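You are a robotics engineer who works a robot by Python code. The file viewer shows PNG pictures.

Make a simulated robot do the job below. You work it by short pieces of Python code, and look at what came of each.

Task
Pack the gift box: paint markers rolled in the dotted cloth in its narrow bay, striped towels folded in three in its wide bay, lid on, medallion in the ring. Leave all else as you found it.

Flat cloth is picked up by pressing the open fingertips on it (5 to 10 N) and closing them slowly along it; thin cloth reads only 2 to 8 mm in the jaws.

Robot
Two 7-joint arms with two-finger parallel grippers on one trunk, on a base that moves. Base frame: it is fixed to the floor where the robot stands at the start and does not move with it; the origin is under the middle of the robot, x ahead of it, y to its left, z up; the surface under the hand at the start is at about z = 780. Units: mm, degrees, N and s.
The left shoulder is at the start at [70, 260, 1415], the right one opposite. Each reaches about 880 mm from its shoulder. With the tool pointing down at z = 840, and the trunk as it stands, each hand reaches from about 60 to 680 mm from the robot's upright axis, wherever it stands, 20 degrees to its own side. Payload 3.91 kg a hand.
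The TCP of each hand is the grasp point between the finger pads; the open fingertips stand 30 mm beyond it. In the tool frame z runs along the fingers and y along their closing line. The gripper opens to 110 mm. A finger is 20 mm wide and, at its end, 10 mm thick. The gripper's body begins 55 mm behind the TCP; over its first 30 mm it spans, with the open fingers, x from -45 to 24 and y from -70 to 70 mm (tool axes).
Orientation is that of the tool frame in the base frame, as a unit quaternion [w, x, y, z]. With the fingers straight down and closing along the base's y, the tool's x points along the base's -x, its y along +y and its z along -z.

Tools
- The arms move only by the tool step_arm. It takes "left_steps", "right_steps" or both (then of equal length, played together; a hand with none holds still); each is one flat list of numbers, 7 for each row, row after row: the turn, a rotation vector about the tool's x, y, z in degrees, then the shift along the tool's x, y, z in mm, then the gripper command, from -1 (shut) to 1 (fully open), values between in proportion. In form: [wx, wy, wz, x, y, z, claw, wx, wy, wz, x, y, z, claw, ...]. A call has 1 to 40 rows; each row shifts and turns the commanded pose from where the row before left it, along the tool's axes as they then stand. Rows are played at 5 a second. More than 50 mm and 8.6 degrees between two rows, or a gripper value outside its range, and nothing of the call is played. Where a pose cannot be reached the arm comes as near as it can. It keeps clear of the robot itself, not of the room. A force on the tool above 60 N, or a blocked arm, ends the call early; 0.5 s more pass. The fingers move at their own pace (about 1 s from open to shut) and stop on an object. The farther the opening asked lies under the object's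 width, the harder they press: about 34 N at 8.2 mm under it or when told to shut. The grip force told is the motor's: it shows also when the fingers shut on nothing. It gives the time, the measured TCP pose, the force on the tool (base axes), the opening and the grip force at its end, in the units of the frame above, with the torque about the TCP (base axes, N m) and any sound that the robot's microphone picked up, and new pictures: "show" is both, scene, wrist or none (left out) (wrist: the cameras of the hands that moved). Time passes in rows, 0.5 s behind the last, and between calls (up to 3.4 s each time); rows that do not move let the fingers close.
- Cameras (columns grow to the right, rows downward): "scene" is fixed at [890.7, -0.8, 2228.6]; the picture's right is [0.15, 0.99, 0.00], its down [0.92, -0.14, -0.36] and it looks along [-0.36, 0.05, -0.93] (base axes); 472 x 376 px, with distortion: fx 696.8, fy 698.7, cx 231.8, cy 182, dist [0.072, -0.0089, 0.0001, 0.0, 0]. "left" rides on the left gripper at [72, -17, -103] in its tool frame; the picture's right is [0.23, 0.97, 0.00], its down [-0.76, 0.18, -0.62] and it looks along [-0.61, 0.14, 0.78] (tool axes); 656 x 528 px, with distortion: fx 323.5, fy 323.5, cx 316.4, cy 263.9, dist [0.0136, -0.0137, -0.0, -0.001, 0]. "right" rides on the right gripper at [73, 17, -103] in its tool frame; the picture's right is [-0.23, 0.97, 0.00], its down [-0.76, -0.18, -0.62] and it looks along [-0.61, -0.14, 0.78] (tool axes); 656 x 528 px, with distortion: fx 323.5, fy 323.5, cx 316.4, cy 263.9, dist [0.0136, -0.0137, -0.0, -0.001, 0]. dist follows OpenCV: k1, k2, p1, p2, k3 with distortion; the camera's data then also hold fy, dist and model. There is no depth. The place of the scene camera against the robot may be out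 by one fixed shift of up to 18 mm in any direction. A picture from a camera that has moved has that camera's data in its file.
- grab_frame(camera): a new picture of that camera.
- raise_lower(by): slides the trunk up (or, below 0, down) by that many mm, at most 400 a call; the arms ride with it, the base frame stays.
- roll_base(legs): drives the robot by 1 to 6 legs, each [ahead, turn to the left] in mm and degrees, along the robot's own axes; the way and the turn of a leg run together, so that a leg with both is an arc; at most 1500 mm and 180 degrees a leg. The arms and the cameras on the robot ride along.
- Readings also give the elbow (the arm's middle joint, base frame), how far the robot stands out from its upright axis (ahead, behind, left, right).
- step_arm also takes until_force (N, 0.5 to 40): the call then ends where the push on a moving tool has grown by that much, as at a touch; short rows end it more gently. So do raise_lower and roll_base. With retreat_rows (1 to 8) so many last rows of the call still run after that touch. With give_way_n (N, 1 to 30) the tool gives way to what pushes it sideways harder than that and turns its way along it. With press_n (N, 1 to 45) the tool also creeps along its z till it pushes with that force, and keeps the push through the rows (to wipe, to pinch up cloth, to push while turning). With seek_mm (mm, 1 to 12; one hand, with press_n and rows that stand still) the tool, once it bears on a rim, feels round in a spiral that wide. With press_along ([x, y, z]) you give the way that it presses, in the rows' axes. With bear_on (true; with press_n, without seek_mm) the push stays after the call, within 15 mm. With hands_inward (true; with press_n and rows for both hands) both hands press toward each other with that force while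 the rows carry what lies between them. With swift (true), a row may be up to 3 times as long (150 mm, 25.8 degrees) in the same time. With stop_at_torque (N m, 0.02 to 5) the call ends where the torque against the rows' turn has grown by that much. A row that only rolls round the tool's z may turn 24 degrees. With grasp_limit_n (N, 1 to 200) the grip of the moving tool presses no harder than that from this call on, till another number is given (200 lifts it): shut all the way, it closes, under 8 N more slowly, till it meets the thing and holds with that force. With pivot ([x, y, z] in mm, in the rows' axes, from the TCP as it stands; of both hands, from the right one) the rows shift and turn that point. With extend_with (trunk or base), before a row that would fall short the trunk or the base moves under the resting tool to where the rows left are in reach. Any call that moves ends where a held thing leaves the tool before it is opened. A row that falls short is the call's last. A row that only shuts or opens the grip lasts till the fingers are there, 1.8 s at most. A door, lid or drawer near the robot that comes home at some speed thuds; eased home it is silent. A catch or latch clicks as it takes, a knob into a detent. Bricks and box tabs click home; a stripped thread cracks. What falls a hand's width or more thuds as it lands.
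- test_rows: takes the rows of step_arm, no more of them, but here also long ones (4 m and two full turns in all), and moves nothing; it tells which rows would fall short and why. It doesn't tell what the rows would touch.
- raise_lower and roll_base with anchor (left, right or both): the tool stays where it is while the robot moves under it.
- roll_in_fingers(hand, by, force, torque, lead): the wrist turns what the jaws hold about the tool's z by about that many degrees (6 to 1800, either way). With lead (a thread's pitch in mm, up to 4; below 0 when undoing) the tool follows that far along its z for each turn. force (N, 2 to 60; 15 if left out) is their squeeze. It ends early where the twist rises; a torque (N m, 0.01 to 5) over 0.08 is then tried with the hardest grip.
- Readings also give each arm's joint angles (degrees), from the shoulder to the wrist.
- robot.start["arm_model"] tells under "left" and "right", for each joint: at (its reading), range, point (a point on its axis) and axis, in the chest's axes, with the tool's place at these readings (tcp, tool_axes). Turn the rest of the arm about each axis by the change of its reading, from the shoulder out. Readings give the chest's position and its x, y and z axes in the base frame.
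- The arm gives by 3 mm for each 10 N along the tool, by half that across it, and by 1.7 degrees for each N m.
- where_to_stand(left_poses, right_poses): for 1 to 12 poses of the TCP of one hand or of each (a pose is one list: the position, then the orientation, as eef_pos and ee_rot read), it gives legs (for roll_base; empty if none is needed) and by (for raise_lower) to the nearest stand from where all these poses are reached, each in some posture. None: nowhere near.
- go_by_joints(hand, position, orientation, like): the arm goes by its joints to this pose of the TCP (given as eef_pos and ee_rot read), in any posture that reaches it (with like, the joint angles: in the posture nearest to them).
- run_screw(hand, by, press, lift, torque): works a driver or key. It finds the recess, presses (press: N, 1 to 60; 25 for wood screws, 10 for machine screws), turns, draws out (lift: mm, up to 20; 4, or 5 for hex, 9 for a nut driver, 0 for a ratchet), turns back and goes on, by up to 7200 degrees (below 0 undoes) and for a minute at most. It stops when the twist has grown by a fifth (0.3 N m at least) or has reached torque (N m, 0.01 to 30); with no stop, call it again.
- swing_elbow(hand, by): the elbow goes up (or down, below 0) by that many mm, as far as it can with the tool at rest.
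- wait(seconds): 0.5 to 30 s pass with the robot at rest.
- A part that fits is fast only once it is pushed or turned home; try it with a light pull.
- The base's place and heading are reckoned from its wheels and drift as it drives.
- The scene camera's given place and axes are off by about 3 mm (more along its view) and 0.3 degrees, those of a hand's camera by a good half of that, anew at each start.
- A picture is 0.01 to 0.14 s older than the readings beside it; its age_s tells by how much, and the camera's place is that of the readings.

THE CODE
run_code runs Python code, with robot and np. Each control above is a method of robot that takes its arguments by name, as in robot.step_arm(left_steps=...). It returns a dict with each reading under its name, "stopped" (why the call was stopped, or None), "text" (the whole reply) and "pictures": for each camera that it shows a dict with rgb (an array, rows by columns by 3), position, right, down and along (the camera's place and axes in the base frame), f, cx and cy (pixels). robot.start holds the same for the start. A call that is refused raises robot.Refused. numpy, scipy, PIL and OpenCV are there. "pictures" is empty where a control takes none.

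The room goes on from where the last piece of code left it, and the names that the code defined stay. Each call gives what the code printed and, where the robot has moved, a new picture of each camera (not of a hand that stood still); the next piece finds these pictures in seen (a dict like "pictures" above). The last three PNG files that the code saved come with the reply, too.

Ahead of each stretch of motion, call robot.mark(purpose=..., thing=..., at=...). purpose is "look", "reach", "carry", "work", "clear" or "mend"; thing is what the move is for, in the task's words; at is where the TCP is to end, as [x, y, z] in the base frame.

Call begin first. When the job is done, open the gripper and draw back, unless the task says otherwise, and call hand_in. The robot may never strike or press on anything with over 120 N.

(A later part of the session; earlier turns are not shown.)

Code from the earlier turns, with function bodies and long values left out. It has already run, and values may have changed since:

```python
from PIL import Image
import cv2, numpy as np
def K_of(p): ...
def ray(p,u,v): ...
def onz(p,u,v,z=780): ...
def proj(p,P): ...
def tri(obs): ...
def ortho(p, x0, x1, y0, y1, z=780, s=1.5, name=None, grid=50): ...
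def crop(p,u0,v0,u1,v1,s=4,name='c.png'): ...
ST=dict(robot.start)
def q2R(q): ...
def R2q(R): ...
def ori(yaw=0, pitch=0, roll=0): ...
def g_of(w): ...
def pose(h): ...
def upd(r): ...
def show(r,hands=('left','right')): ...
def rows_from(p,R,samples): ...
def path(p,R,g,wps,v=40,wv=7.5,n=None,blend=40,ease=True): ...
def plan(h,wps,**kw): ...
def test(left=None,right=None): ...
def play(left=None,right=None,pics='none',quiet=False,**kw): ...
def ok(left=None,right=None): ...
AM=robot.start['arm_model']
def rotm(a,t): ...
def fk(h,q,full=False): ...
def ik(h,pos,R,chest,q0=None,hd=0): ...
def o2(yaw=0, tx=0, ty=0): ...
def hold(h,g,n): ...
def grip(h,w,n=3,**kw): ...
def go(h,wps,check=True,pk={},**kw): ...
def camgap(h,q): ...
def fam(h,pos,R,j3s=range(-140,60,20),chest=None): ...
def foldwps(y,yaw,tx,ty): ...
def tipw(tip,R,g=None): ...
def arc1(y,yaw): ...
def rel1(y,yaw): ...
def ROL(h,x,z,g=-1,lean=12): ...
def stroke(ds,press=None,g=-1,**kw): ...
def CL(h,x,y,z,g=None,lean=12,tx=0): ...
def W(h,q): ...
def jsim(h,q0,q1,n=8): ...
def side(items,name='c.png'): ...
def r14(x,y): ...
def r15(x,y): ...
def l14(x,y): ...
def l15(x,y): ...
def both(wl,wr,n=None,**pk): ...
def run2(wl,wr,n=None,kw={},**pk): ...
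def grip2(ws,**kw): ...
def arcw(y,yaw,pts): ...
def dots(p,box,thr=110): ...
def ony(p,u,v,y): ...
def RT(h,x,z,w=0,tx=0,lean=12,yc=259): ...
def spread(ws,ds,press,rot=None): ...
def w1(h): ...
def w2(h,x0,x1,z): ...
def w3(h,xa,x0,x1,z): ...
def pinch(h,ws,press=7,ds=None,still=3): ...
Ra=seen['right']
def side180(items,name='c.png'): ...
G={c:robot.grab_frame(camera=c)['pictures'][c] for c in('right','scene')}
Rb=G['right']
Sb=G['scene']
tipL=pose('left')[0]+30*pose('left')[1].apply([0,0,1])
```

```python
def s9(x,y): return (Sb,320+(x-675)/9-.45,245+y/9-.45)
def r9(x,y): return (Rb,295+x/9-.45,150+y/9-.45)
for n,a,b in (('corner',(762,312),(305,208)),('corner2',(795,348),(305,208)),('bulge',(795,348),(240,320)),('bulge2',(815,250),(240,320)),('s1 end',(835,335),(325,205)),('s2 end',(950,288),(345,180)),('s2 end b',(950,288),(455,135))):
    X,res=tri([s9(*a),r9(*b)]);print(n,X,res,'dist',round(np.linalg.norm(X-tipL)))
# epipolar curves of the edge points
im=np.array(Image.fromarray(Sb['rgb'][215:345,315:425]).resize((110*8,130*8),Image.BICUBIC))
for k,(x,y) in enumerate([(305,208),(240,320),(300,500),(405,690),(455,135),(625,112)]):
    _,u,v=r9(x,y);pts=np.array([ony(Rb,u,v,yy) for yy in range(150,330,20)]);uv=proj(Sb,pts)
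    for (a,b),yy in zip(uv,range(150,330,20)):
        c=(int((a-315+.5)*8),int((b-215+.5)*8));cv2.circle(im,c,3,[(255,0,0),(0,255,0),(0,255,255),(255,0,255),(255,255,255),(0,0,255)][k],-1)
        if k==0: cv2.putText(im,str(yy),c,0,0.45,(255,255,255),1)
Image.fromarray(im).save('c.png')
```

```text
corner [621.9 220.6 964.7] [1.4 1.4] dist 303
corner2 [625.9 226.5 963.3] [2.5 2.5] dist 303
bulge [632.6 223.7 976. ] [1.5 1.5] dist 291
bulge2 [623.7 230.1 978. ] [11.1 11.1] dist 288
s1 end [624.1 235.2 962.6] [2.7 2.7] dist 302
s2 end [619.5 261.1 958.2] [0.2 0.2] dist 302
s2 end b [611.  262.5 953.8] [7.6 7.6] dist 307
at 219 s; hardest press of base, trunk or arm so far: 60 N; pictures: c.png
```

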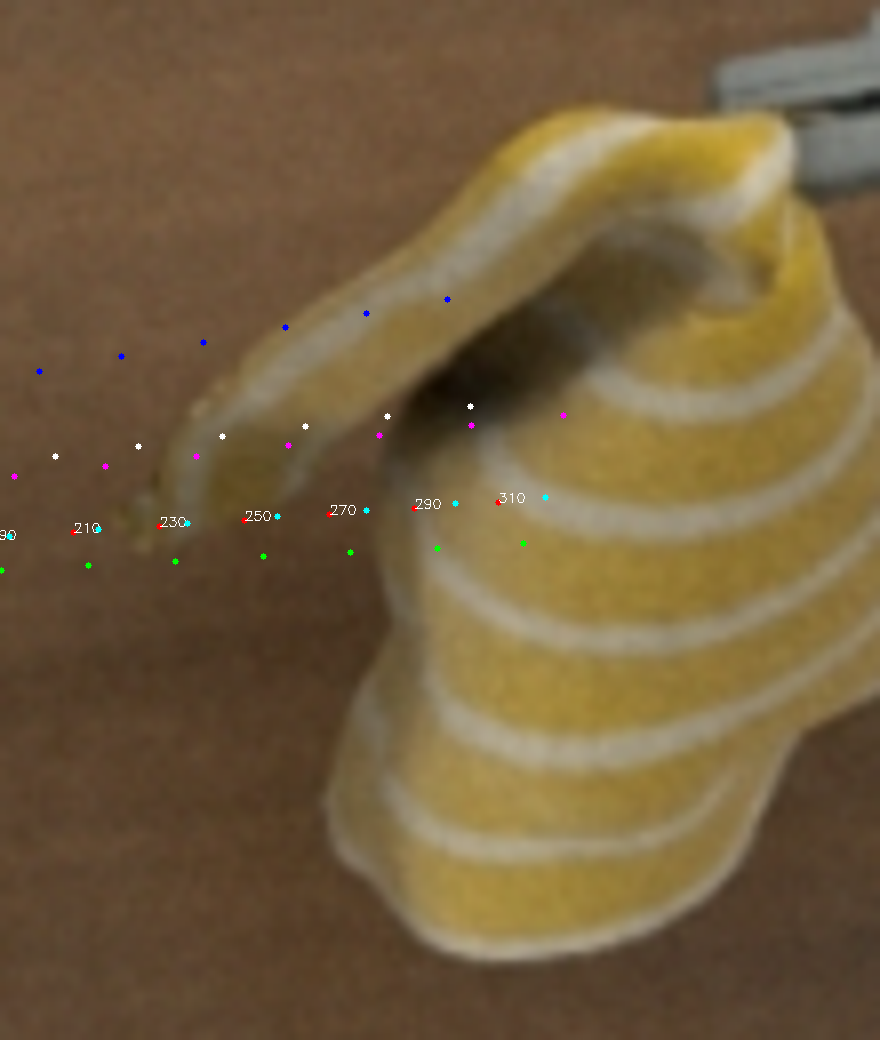

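```python
robot.mark(purpose='reach',thing='yellow striped towel',at=[626,213,977])
r=run2(None,[tipw([624,100,1000],o2(90,0,78),g_of(80)),tipw([626,190,977],o2(90,0,90),g_of(56))],v=26,wv=7,blend=20)
G={c:robot.grab_frame(camera=c)['pictures'][c] for c in('right','scene')}
Rc_=G['right'];side([(Rc_,200,60,440,330,3),(G['scene'],290,220,430,350,5)],'c.png')
```

```text
t 221.0 stopped: None
right [626.1, 160.2, 977.2] z [0.0, 1.0, -0.0] y [-1.0, 0.005, 0.001] F [-2.4, -2.1, 1.5] T [-0.16, -0.02, -0.36] w 55.4 gf 0.1 J [32.2, 30.9, -85.9, 89.9, -4.3, 30.8, 32.2]
at 221 s; hardest press of base, trunk or arm so far: 60 N; pictures: scene, right, c.png
```

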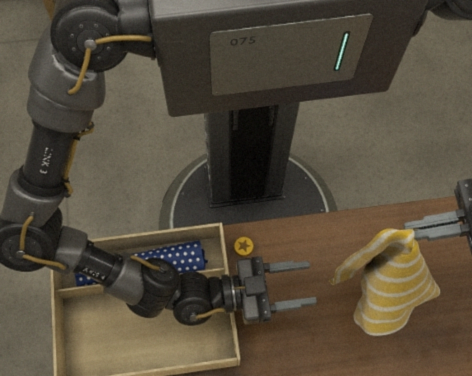

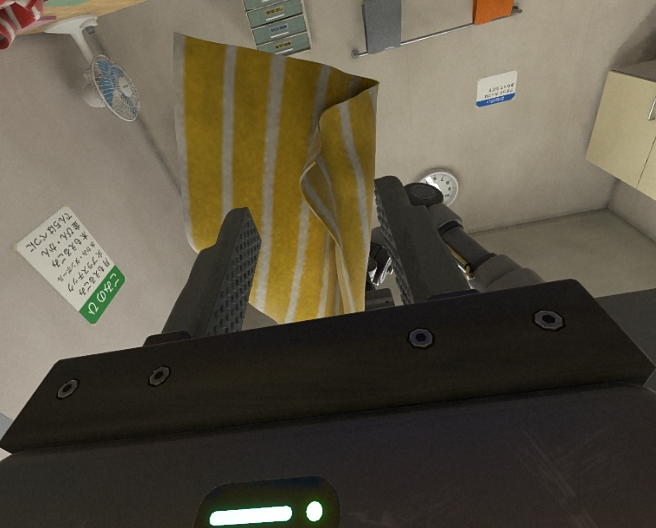

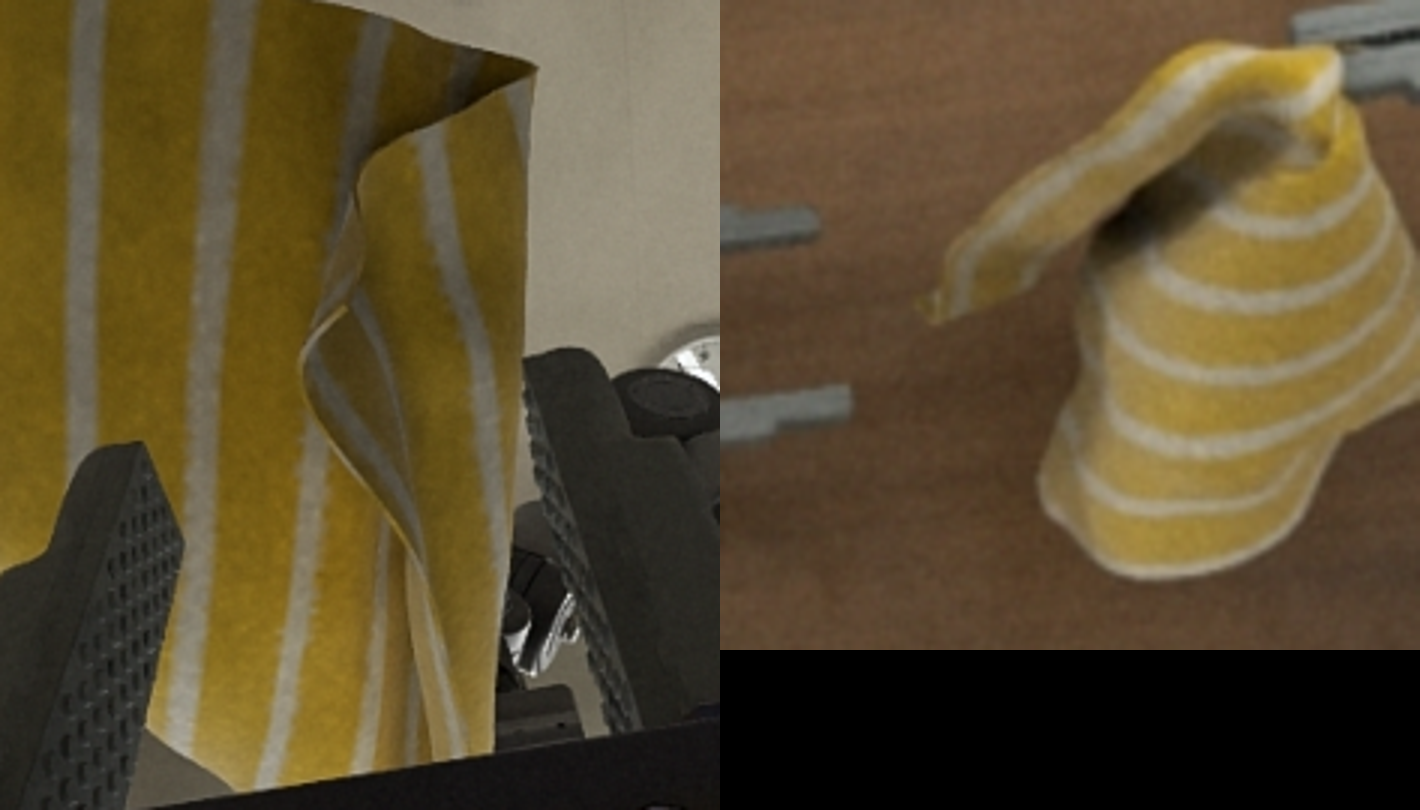

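```python
P={c:robot.grab_frame(camera=c)['pictures'][c] for c in ['scene','left','right']}
from PIL import Image
for c in P: Image.fromarray(P[c]['rgb']).save(f'/tmp/{c}.png')
print(ST.keys())
```

```text
dict_keys(['stopped', 'text', 'clock', 'left_eef_pos', 'left_ee_rot', 'left_wrist_force', 'left_torque', 'left_width', 'left_grip_force', 'left_joint angles', 'left_elbow', 'right_eef_pos', 'right_ee_rot', 'right_wrist_force', 'right_torque', 'right_width', 'right_grip_force', 'right_joint angles', 'right_elbow', 'trunk travel left (down, up)', 'robot x, y, heading', 'stands out', 'chest position', 'chest axes', 'pictures', 'arm_model', "right joints allow a turn about the tool's z of", "left joints allow a turn about the tool's z of", 'left_mean force', 'right_mean force', 'right hand out of reach, approached as far as the arm can', 'the right upper arm leant on something, up to 64 N', 'hardest press of base, trunk or arm so far', 'stops so far', 'stopped in row 8 (right hand)'])
at 221 s; hardest press of base, trunk or arm so far: 60 N; pictures: scene.png, left.png, right.png
```

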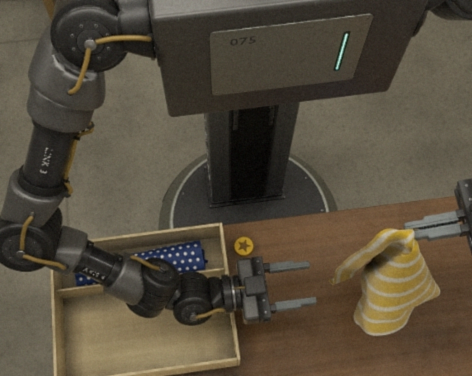

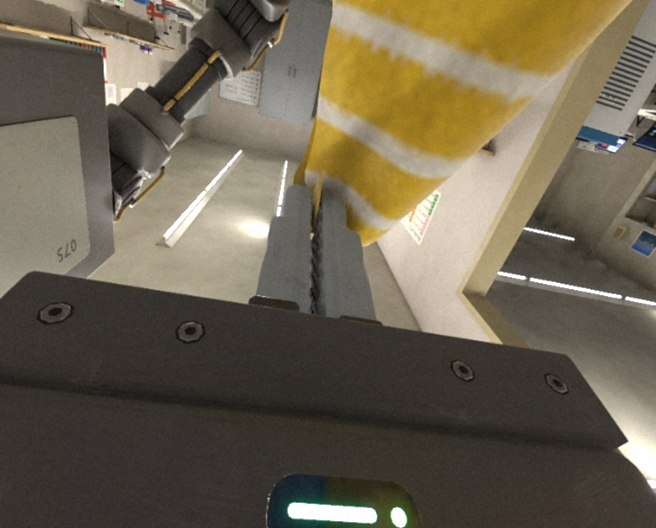

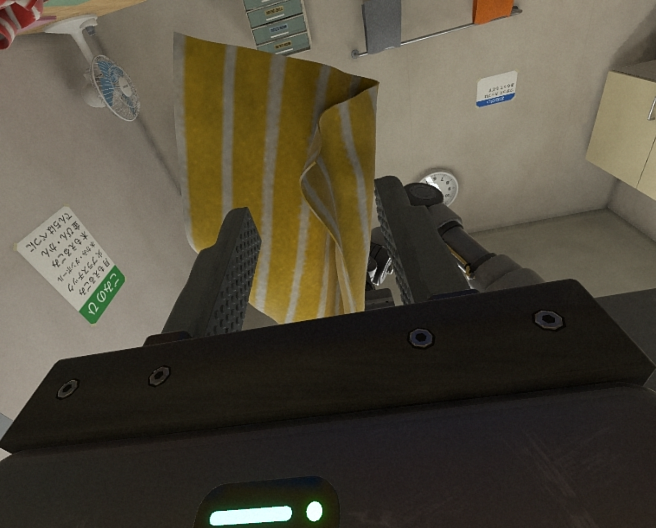

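```python
print(proj(P['right'],[[624,222,964],[626,243,977],[626,190,977]]))
print(proj(P['scene'],[[624,222,964],[626,243,977],[626,190,977]]))
crop(P['scene'],280,190,472,350,5,'c.png')
```

```text
[[314.9 157.6]
 [317.1 166.6]
 [316.7 210.6]]
[[330.2 281. ]
 [342.7 278.8]
 [314.1 283. ]]
at 221 s; hardest press of base, trunk or arm so far: 60 N; pictures: c.png
```

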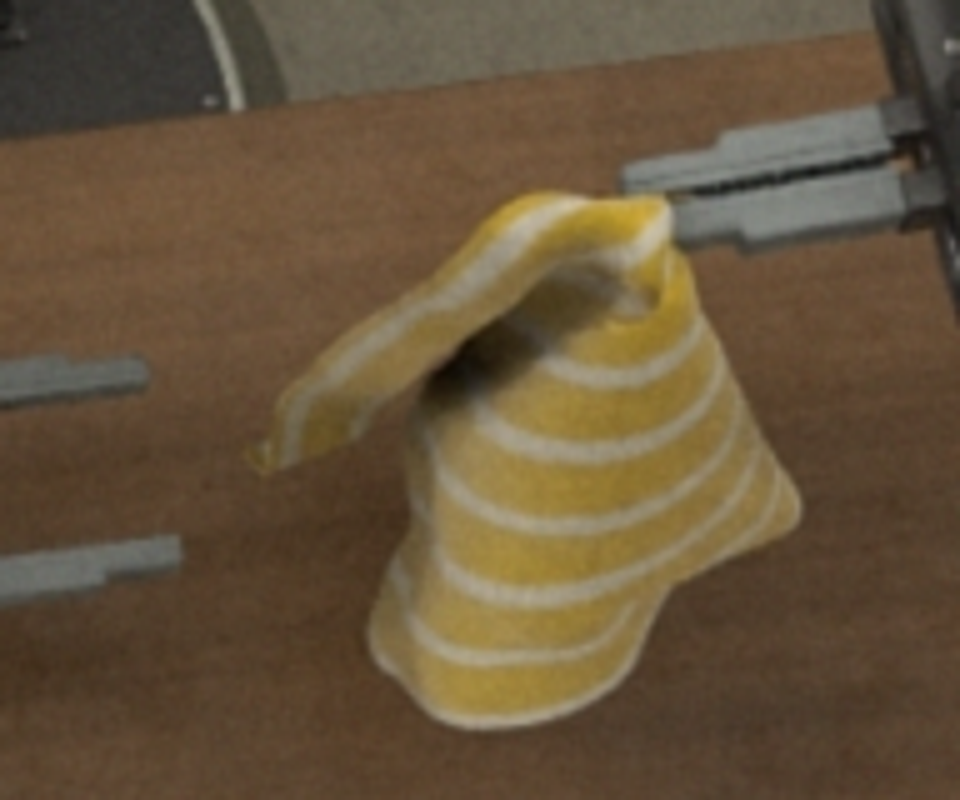

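```python
robot.mark(purpose='reach',thing='yellow striped towel, second corner',at=[626,214,977])
R=o2(90,0,90)
r=run2(None,[tipw([626,244,977],R,g_of(50))],v=25)
p=robot.grab_frame(camera='right')['pictures']['right'];s=robot.grab_frame(camera='scene')['pictures']['scene']
side([(p,200,40,440,330,3),(s,280,190,472,350,4)],'c.png')
```

```text
t 222.6 stopped: None
right [625.8, 214.5, 976.5] z [0.0, 1.0, 0.01] y [-1.0, 0.002, 0.0] F [-2.2, -2.2, 1.7] T [-0.21, -0.02, -0.34] w 49.5 gf 0.1 J [31.9, 23.9, -85.5, 86.4, -4.6, 27.7, 31.6]
at 223 s; hardest press of base, trunk or arm so far: 60 N; pictures: scene, right, c.png
```

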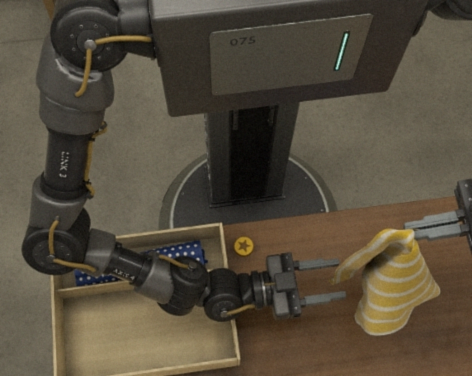

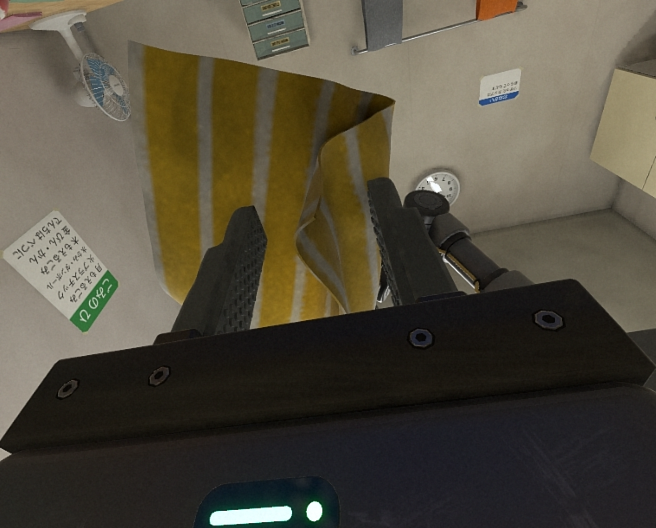

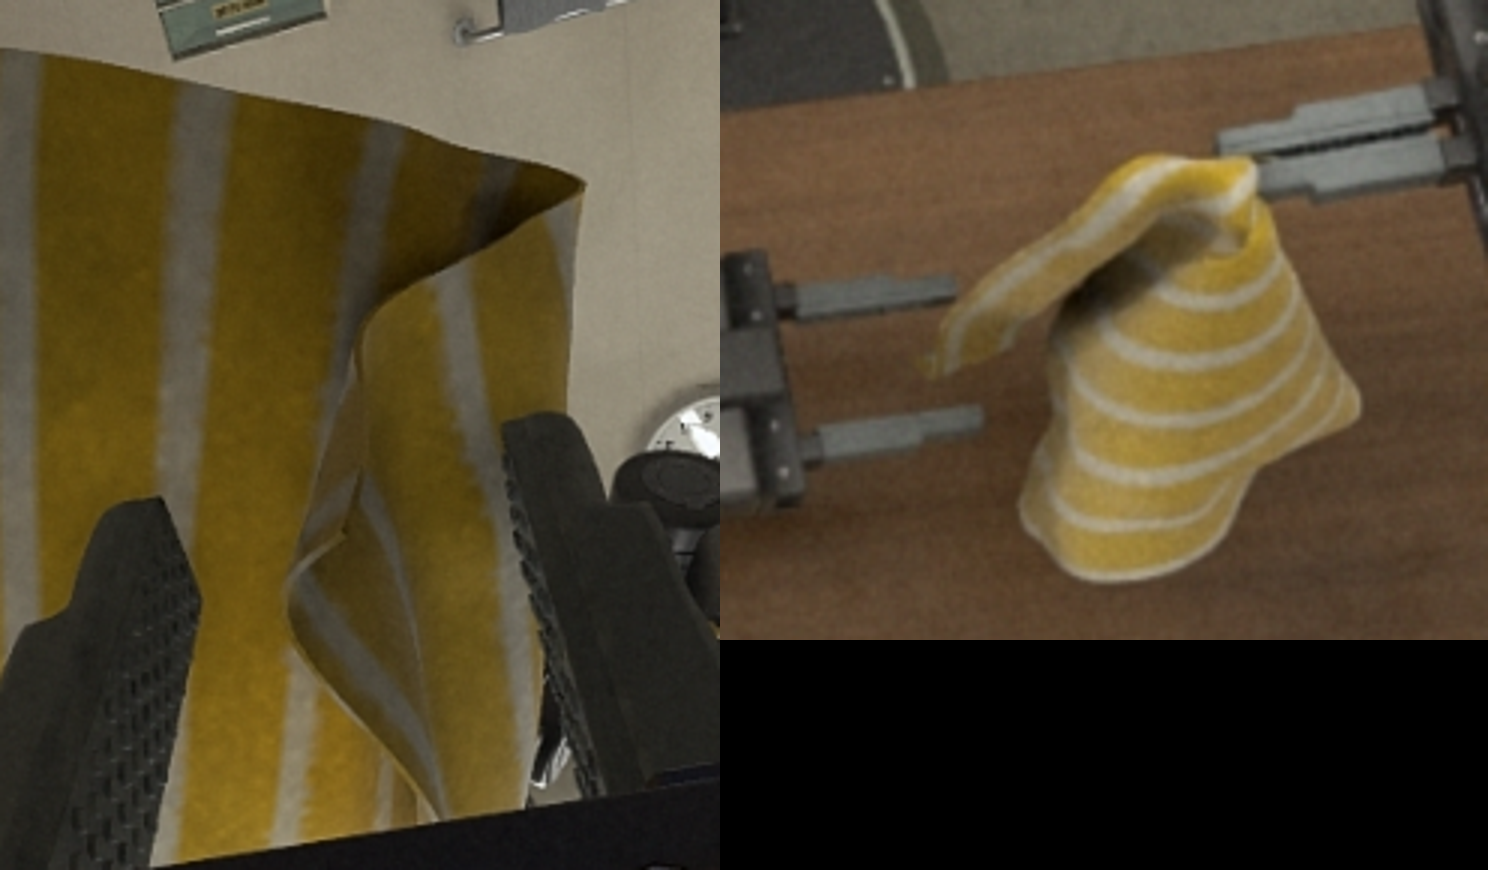

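```python
X,res=tri([(P['right'],315,157.6),(p,315,219)]);print(X,res)
r=grip('right',0,n=1)
p2=robot.grab_frame(camera='right')['pictures']['right'];s=robot.grab_frame(camera='scene')['pictures']['scene']
side([(p2,200,40,440,330,3),(s,280,190,472,350,4)],'c.png')
```

```text
[622.4 206.9 958.7] [0.2 0.2]
grip right 1.8 33.8 [-2.1, -2.4, 1.8] [626.1, 213.9, 976.8] None
at 224 s; hardest press of base, trunk or arm so far: 60 N; pictures: scene, right, c.png
```

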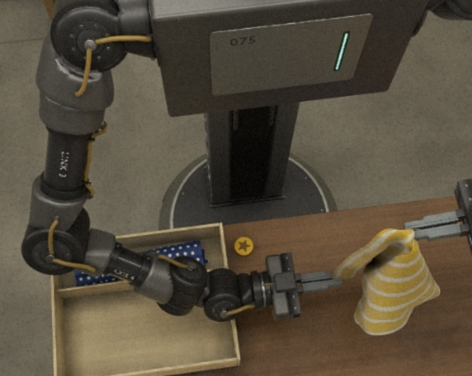

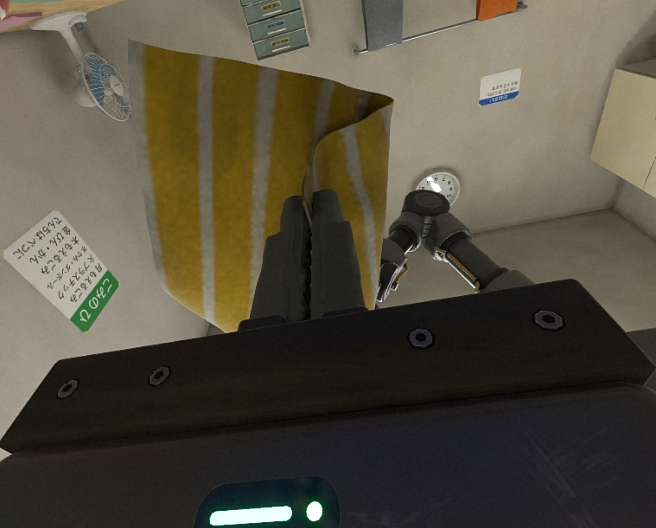

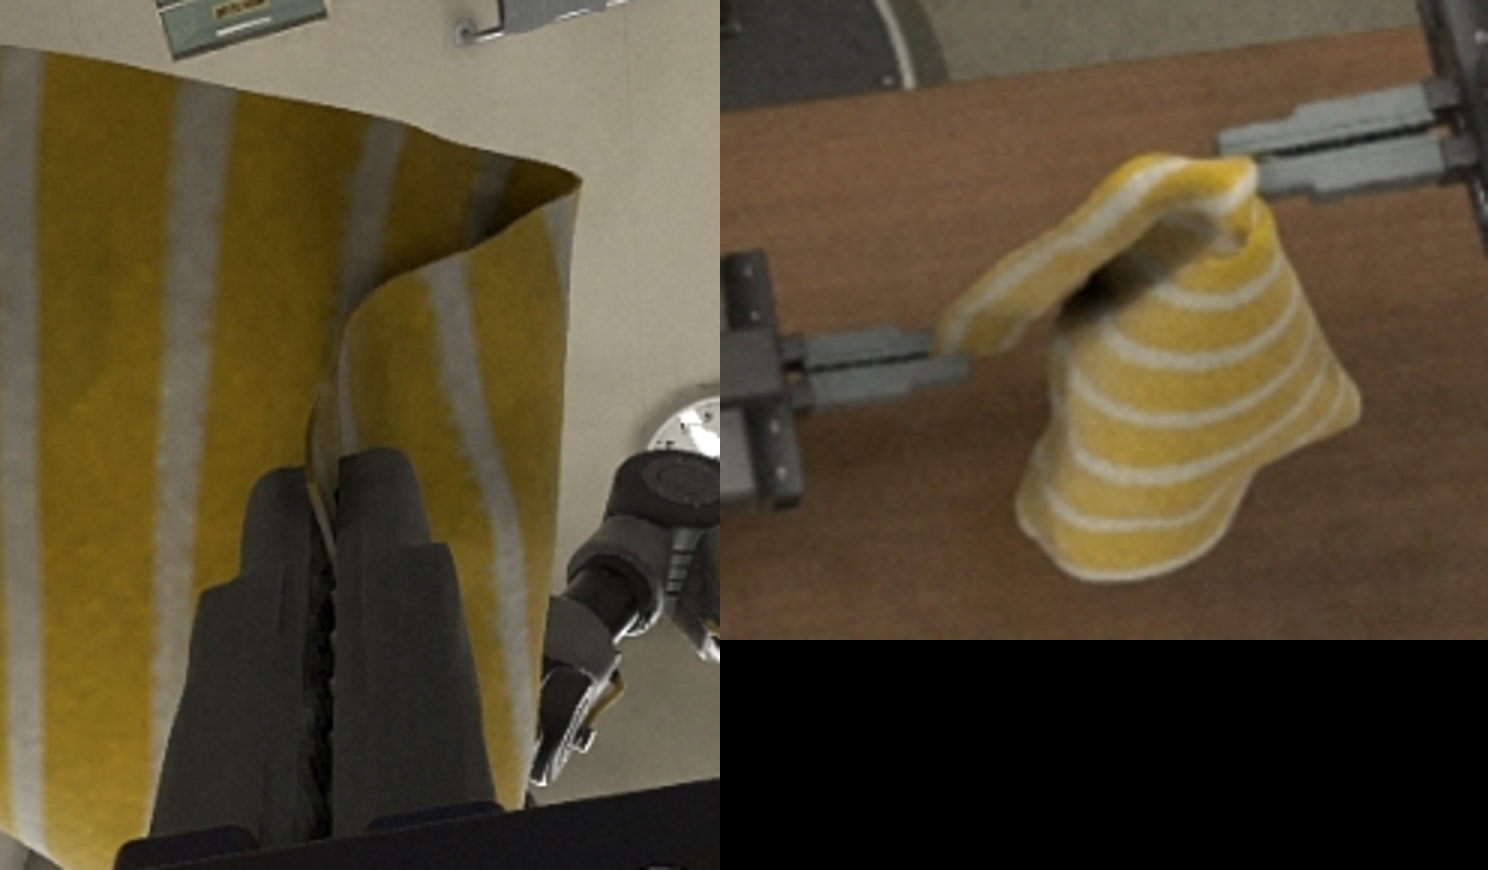

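```python
for tx,ty,x in[(0,20,740),(20,15,740),(30,10,740),(30,20,740),(20,20,720)]:
    wl=[tipw([x,425,1125],o2(-90,tx,-ty))];wr=[tipw([x,155,1125],o2(90,tx,ty))]
    S=both(wl,wr);print(tx,ty,x,len(S['left']),ok(**S))
print(ST['robot x, y, heading'],ST['stands out'],ST['chest position'])
```

```text
0 20 740 11 every row is in reach
20 15 740 12 every row is in reach
30 10 740 13 every row is in reach
30 20 740 12 every row is in reach
20 20 720 12 every row is in reach
[262.6, 149.8, -0.6] [430.0, 280.0, 680.0, 460.0] [259.7, 151.5, 1413.6]
at 224 s; hardest press of base, trunk or arm so far: 60 N; pictures: scene
```

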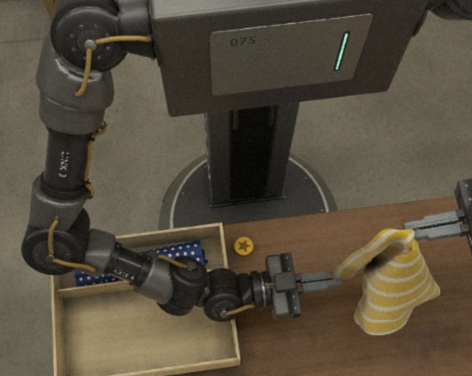

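```python
robot.mark(purpose='carry',thing='yellow striped towel, spread by two corners',at=[730,432,1152])
wl=[tipw([690,365,1220],o2(-90,10,-50)),tipw([740,425,1125],o2(-90,20,-15))]
wr=[tipw([685,175,1090],o2(90,10,50)),tipw([740,155,1125],o2(90,20,15))]
r=run2(wl,wr,n=14)
PY1={c:robot.grab_frame(camera=c)['pictures'][c] for c in ['scene','left','right']}
```

```text
t 227.1 stopped: None
left [729.8, 431.7, 1152.0] z [0.33, -0.26, -0.91] y [0.941, 0.04, 0.336] F [0.6, 0.1, -0.3] T [-0.02, 0.1, -0.01] w 2.8 gf 24.7 J [78.8, 58.4, -78.3, 129.2, -73.6, -16.2, 66.6]
right [730.8, 148.1, 1152.5] z [0.34, 0.25, -0.91] y [-0.941, 0.042, -0.336] F [-1.7, -0.5, 0.0] T [0.08, -0.18, -0.01] w 1.8 gf 33.8 J [94.7, 9.0, -99.1, 116.3, -71.4, -22.6, 104.8]
at 229 s; hardest press of base, trunk or arm so far: 60 N; pictures: scene, right, left
```

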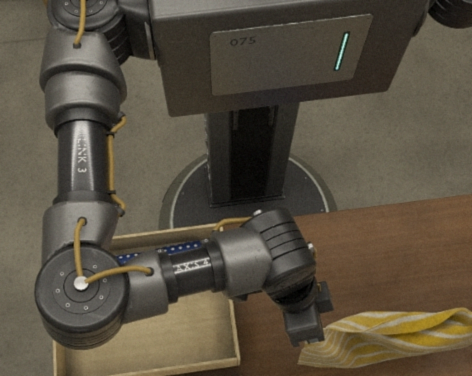

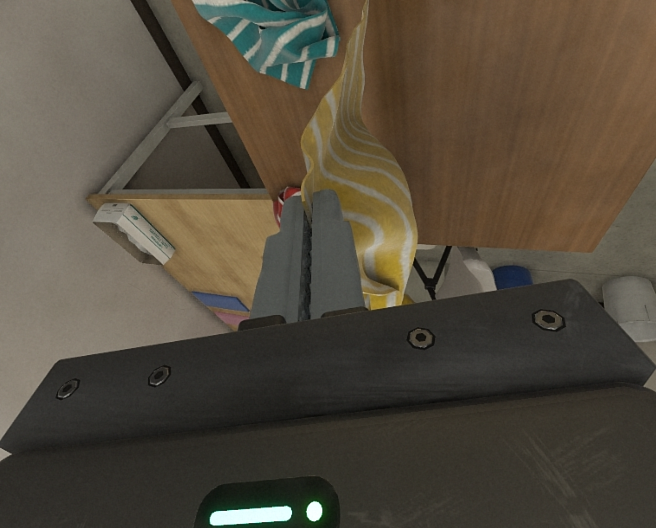

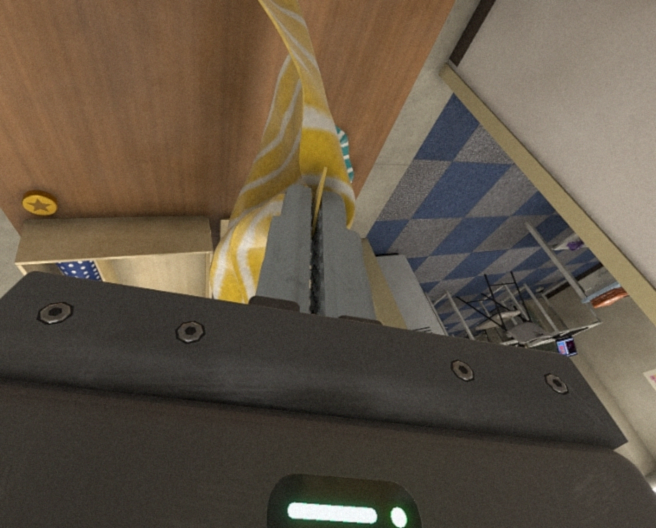

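```python
side([(PY1['scene'],270,260,472,376,6)],'c.png')
side([(PY1['right'],260,0,460,330,3),(PY1['left'],190,0,390,330,3)],'d.png')
print(proj(PY1['scene'],[[740,155,1125],[740,425,1125],[740,135,830],[740,450,830]]))
print(proj(PY1['right'],[[740,155,1125],[740,425,1125],[740,135,830],[740,450,830]]))
print(proj(PY1['left'],[[740,155,1125],[740,425,1125],[740,135,830],[740,450,830]]))
```

```text
[[316.5 336.1]
 [486.2 311.4]
 [289.4 361.7]
 [447.7 338.3]]
[[317.4 208.2]
 [380.1 379.2]
 [400.6 -53.3]
 [411.9 203.3]]
[[253.9 379.7]
 [316.6 211.6]
 [221.4 201.1]
 [231.8 -61. ]]
at 229 s; hardest press of base, trunk or arm so far: 60 N; pictures: c.png, d.png
```

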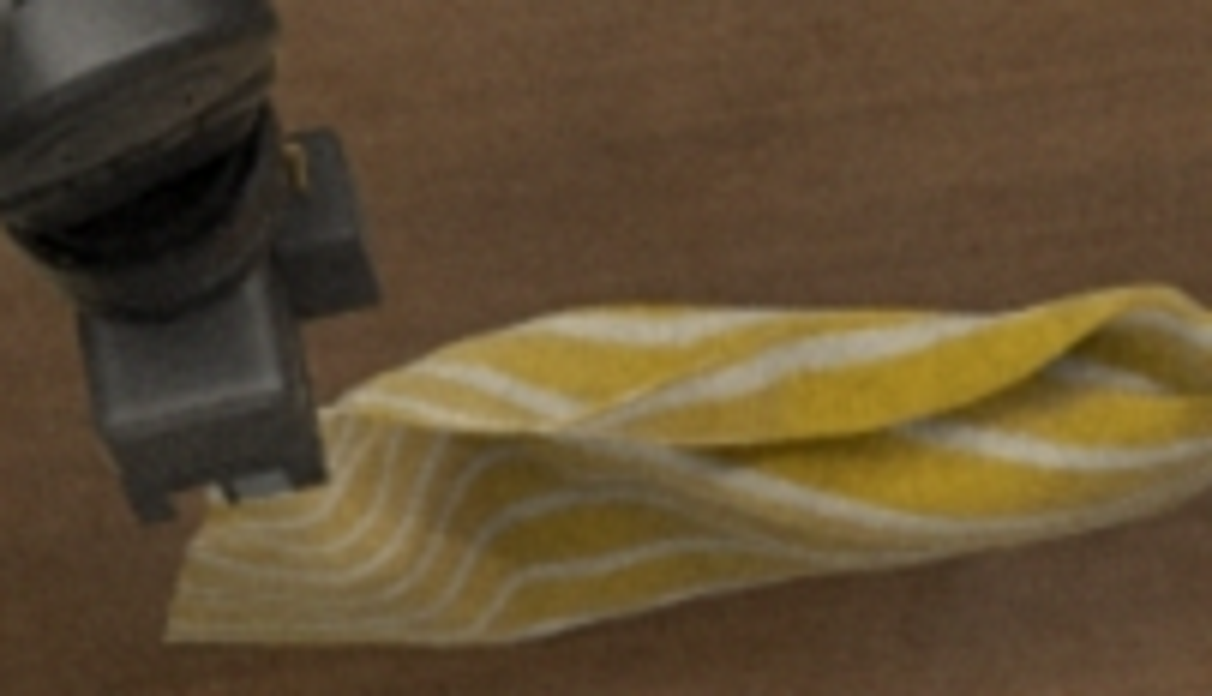

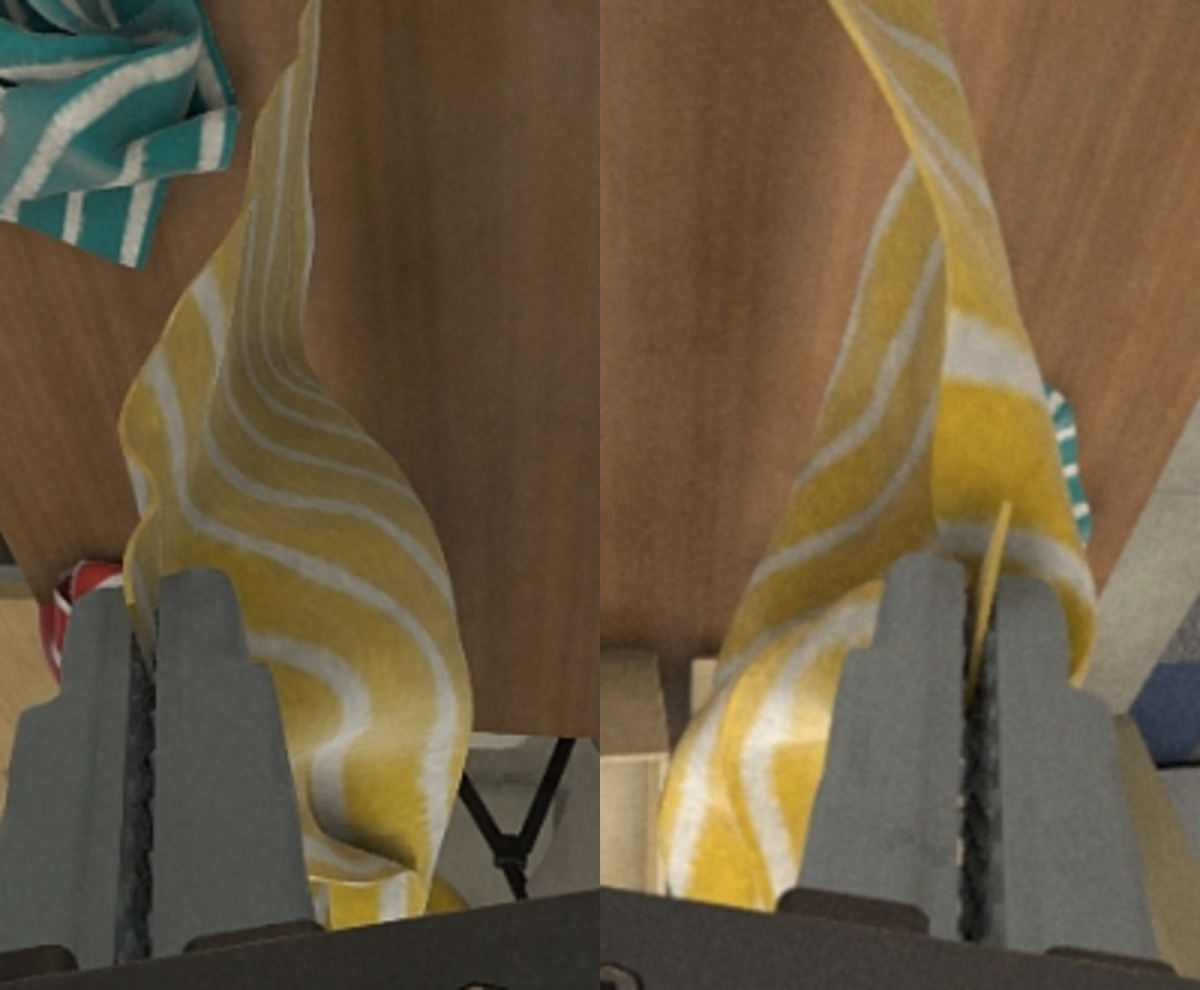

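```python
def layw(pts,yl,yr):
    wl=[tipw([x,yl,z],o2(yw,tx,-ty)) for x,z,tx,ty,yw in pts]
    wr=[tipw([x,yr,z],o2(90,tx,ty)) for x,z,tx,ty,yw in pts]
    return wl,wr
for xe in (450,470):
  for txe in (0,15,25):
    pts=[(735,1070,20,10,-80),(610,960,20,5,-65),(510,850,txe,0,-55),(xe,792,txe,0,-50)]
    wl,wr=layw(pts,442,158)
    S=both(wl,wr,v=30);print(xe,txe,len(S['left']),ok(**S))
```

```text
450 0 17 every row is in reach
450 15 17 every row is in reach
450 25 17 right hand would fall short: row 12, 13, 14, 15, 16, 17 (row 12: the arm would meet the robot's body; short by 29.0 mm and 1.0 degrees; another posture of the arm reaches the last pose; with extend_with the robot looks for a place from which the rows are in reach)
470 0 16 every row is in reach
470 15 17 every row is in reach
470 25 17 right hand would fall short: row 12, 13, 14, 15, 16, 17 (row 12: the arm would meet the robot's body; short by 19.0 mm and 1.0 degrees; another posture of the arm reaches the last pose; with extend_with the robot looks for a place from which the rows are in reach)
at 229 s; hardest press of base, trunk or arm so far: 60 N; pictures: scene
```

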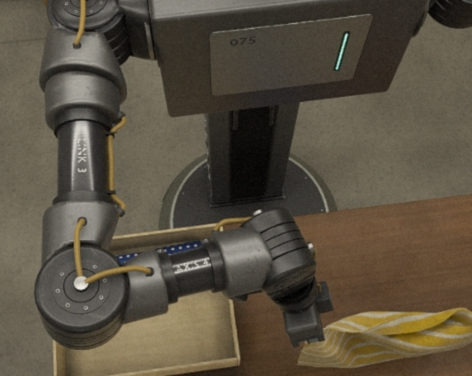

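```python
robot.mark(purpose='work',thing='yellow striped towel, lay it flat',at=[455,442,823])
pts=[(735,1070,20,10,-80),(610,960,15,5,-65),(515,855,5,0,-55),(458,793,3,0,-50)]
wl,wr=layw(pts,442,158)
r=run2(wl,wr,v=28)
PY2={c:robot.grab_frame(camera=c)['pictures'][c] for c in ['scene','left','right']}
ortho(PY2['scene'],400,850,50,560,781,2,'c.png');
```

```text
t 233.2 stopped: None
left [457.3, 441.0, 822.3] z [0.06, 0.0, -1.0] y [0.763, 0.645, 0.045] F [0.4, -0.1, -0.2] T [0.03, 0.03, -0.03] w 3.0 gf 24.9 J [29.1, 51.2, -99.2, 115.8, -36.0, -57.2, 77.9]
right [456.0, 157.6, 822.2] z [0.06, -0.0, -1.0] y [-0.998, -0.006, -0.055] F [-0.2, 0.2, 0.8] T [-0.01, -0.11, 0.0] w 1.8 gf 33.6 J [49.4, -10.8, -125.7, 93.5, -67.5, -44.2, 108.6]
at 233 s; hardest press of base, trunk or arm so far: 60 N; pictures: scene, right, left, c.png
```

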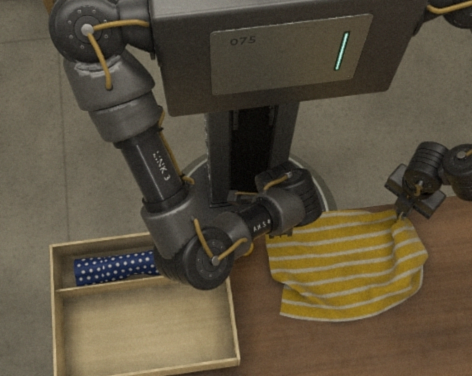

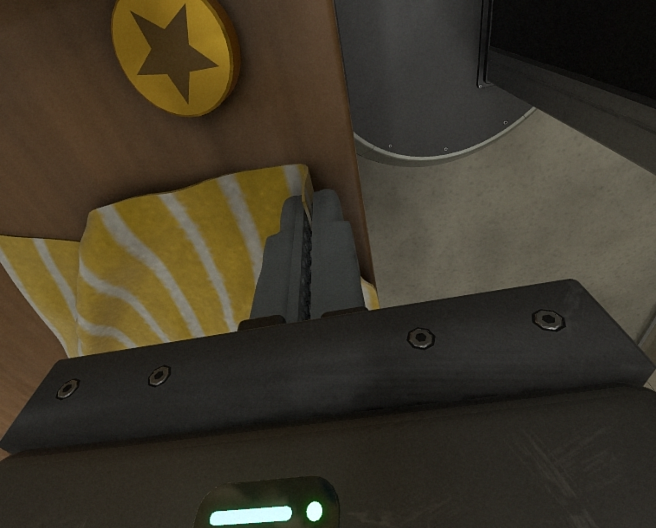

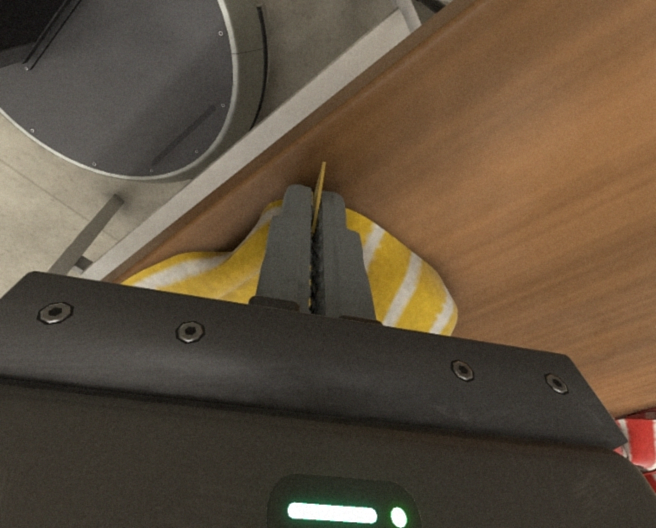

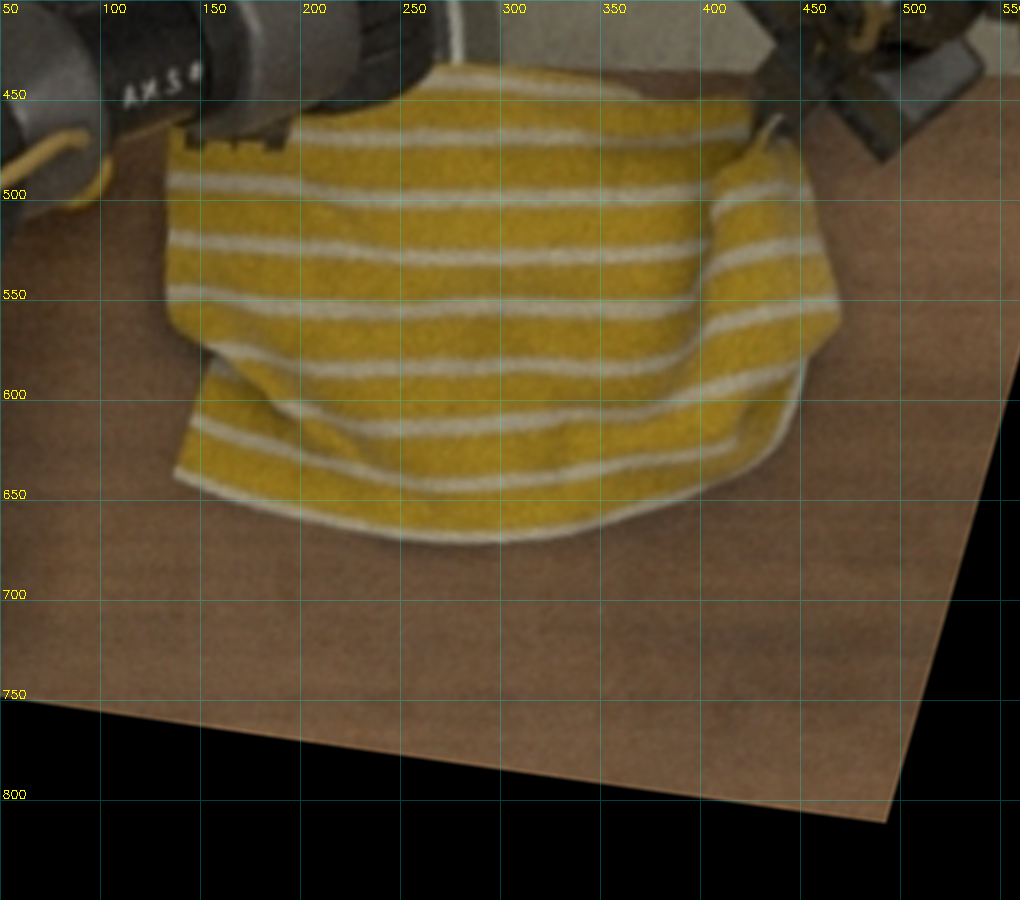

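```python
robot.mark(purpose='work',thing='yellow striped towel, pull the edge taut',at=[452,480,818])
s=plan('left',[tipw([452,486,788],o2(-50,3,0))],v=5,ease=False)
r=play(left=s,until_force=2.5)
print(r['text'][:300])
PY3={c:robot.grab_frame(camera=c)['pictures'][c] for c in ['scene','left','right']}
ortho(PY3['scene'],400,750,50,560,781,2,'c.png');
```

```text
t 235.8 stopped: stopped in row 10 (left hand): the force on the tool changed by as much as was asked; the commanded pose now lies on the row's line, as far along as the tool got
left [451.7, 479.4, 819.0] z [0.06, -0.01, -1.0] y [0.763, 0.645, 0.037] F [0.2, -1.8, -0.1] T [-0.06, 0.02, -0.02] w 3.0 gf 25.1 J [27.2, 57.4, -99.7, 114.7, -26.1, -52.1, 67.2]
clock: 235.8
left_eef_pos: [451.7, 479.4, 819.0]
left_ee_rot: [0.027, 0.421, 0.906, 0.008]
left_wrist_force: [0.2, -1.8, -0.1]
left_torque: [-0.06, 0.02, -0.02]
left_width: 3.0
left_grip_force: 25.1
left_joint angles: [27.2, 57.4, -99.7, 114.7, -26.1, -52.1, 67.2]
left_elbow: [433.0, 713.0, 1207.0]
at 236 s; hardest press of base, trunk or arm so far: 60 N; pictures: scene, left, c.png
```

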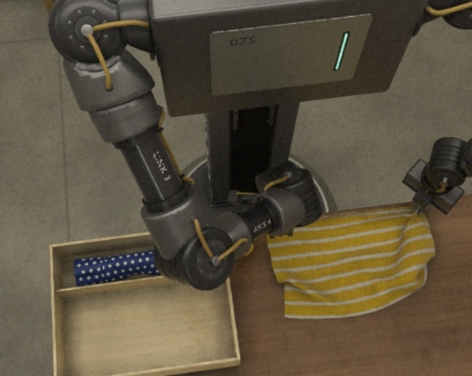

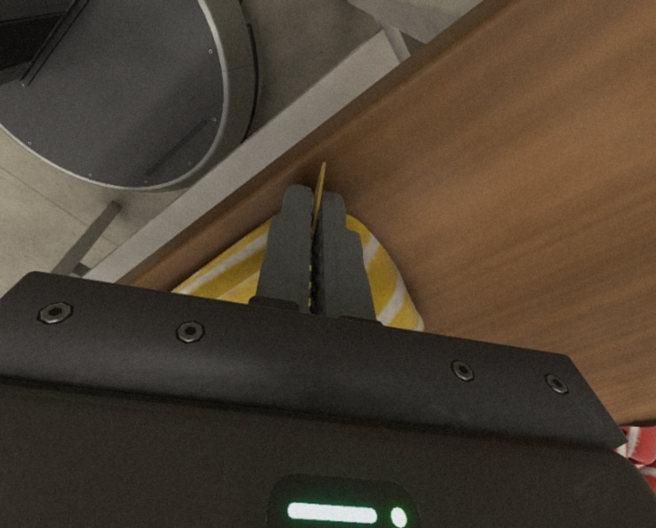

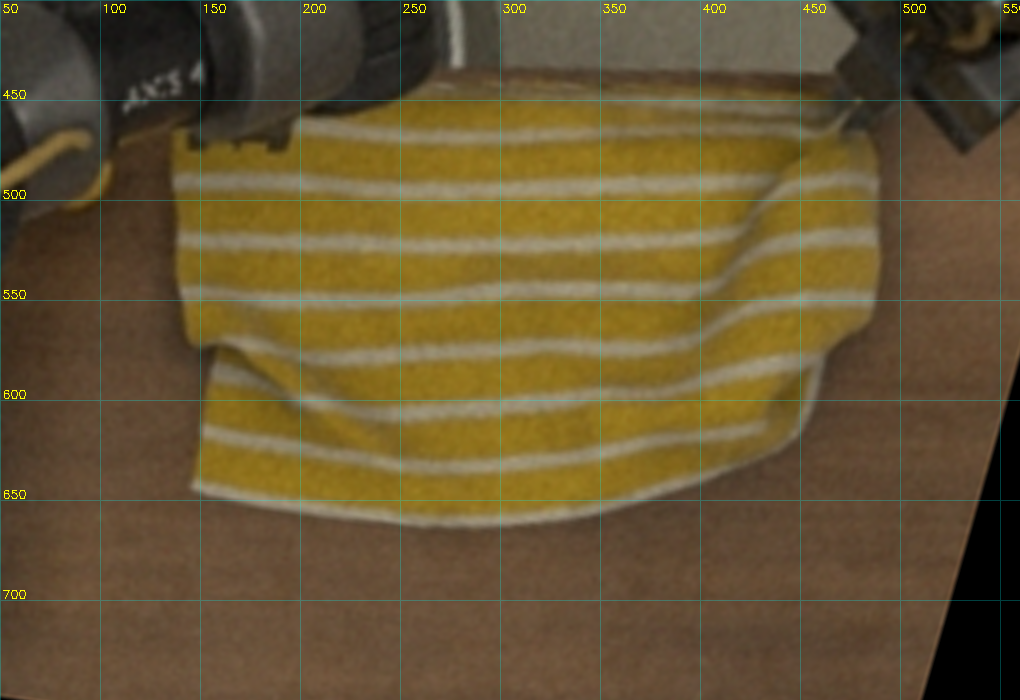

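```python
print(np.array(AM['left']['range']).tolist(),np.array(AM['right']['range']).tolist())
for yl,yr in[(0,180),(0,0),(0,179)]:
    wl=[tipw([455,470,850],o2(-45),g_of(56)),tipw([470,266,830],o2(yl)),tipw([470,266,782],o2(yl))]
    wr=[tipw([465,160,850],o2(90),g_of(56)),tipw([600,200,860],o2((yr+90)/2)),tipw([635,266,830],o2(yr)),tipw([635,266,782],o2(yr))]
    S=both(wl,wr);print(yl,yr,len(S['left']),ok(**S))
print('left near');fam('left',[470,266,812],o2(0),range(-130,-50,20))
print('right far 180');fam('right',[635,266,812],o2(180),range(-130,-50,20))
print('right far 0');fam('right',[635,266,812],o2(0),range(-130,-50,20));
```

```text
[[-66.0, 170.0], [-23.0, 147.0], [-147.0, 147.0], [2.0, 144.0], [-84.0, 84.0], [-115.0, 115.0], [-172.0, 172.0]] [[-66.0, 170.0], [-23.0, 147.0], [-147.0, 147.0], [2.0, 144.0], [-84.0, 84.0], [-115.0, 115.0], [-172.0, 172.0]]
0 180 17 left hand would fall short: row 12, 13, 14 (row 12: joint 5, 7 at its end (1 is at the shoulder); short by 17.0 mm and 4.0 degrees; another posture of the arm reaches the last pose; with extend_with the robot looks for a place from which the rows are in reach)
right hand would fall short: row 15, 16, 17 (row 15: the arm would meet the robot's body; short by 8.0 mm and 3.0 degrees; the last pose is in reach with the trunk moved by -100.0 mm; with extend_with the robot looks for a place from which the rows are in reach)
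0 0 17 left hand would fall short: row 12, 13, 14 (row 12: joint 5, 7 at its end (1 is at the shoulder); short by 17.0 mm and 4.0 degrees; another posture of the arm reaches the last pose; with extend_with the robot looks for a place from which the rows are in reach)
right hand would fall short: row 16, 17 (row 16: the arm would meet the robot's body; short by 27.0 mm and 0.0 degrees; the last pose is in reach with the trunk moved by -100.0 mm; with extend_with the robot looks for a place from which the rows are in reach)
0 179 16 left hand would fall short: row 11, 12, 13 (row 11: joint 5, 7 at its end (1 is at the shoulder); short by 11.0 mm and 2.0 degrees; another posture of the arm reaches the last pose; with extend_with the robot looks for a place from which the rows are in reach)
right hand would fall short: row 14, 15, 16 (row 14: the arm would meet the robot's body; short by 6.0 mm and 3.0 degrees; the last pose is in reach with the trunk moved by -50.0 mm; with extend_with the robot looks for a place from which the rows are in reach)
left near
    [29, 20, -90, 103, -77, -60, 166] gap 114 elbow [ 506.  510. 1093.]
right far 180
    [51, -23, -110, 41, -60, -21, -25] gap 114 elbow [ 584.   66. 1193.]
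    [44, -21, -90, 38, -62, -38, -41] gap 114 elbow [ 569.   54. 1168.]
    [36, -18, -70, 41, -58, -56, -58] gap 114 elbow [ 546.   37. 1138.]
right far 0
    [44, -21, -90, 38, -62, -38, 139] gap 114 elbow [ 569.   54. 1168.]
at 236 s; hardest press of base, trunk or arm so far: 60 N; pictures: scene
```

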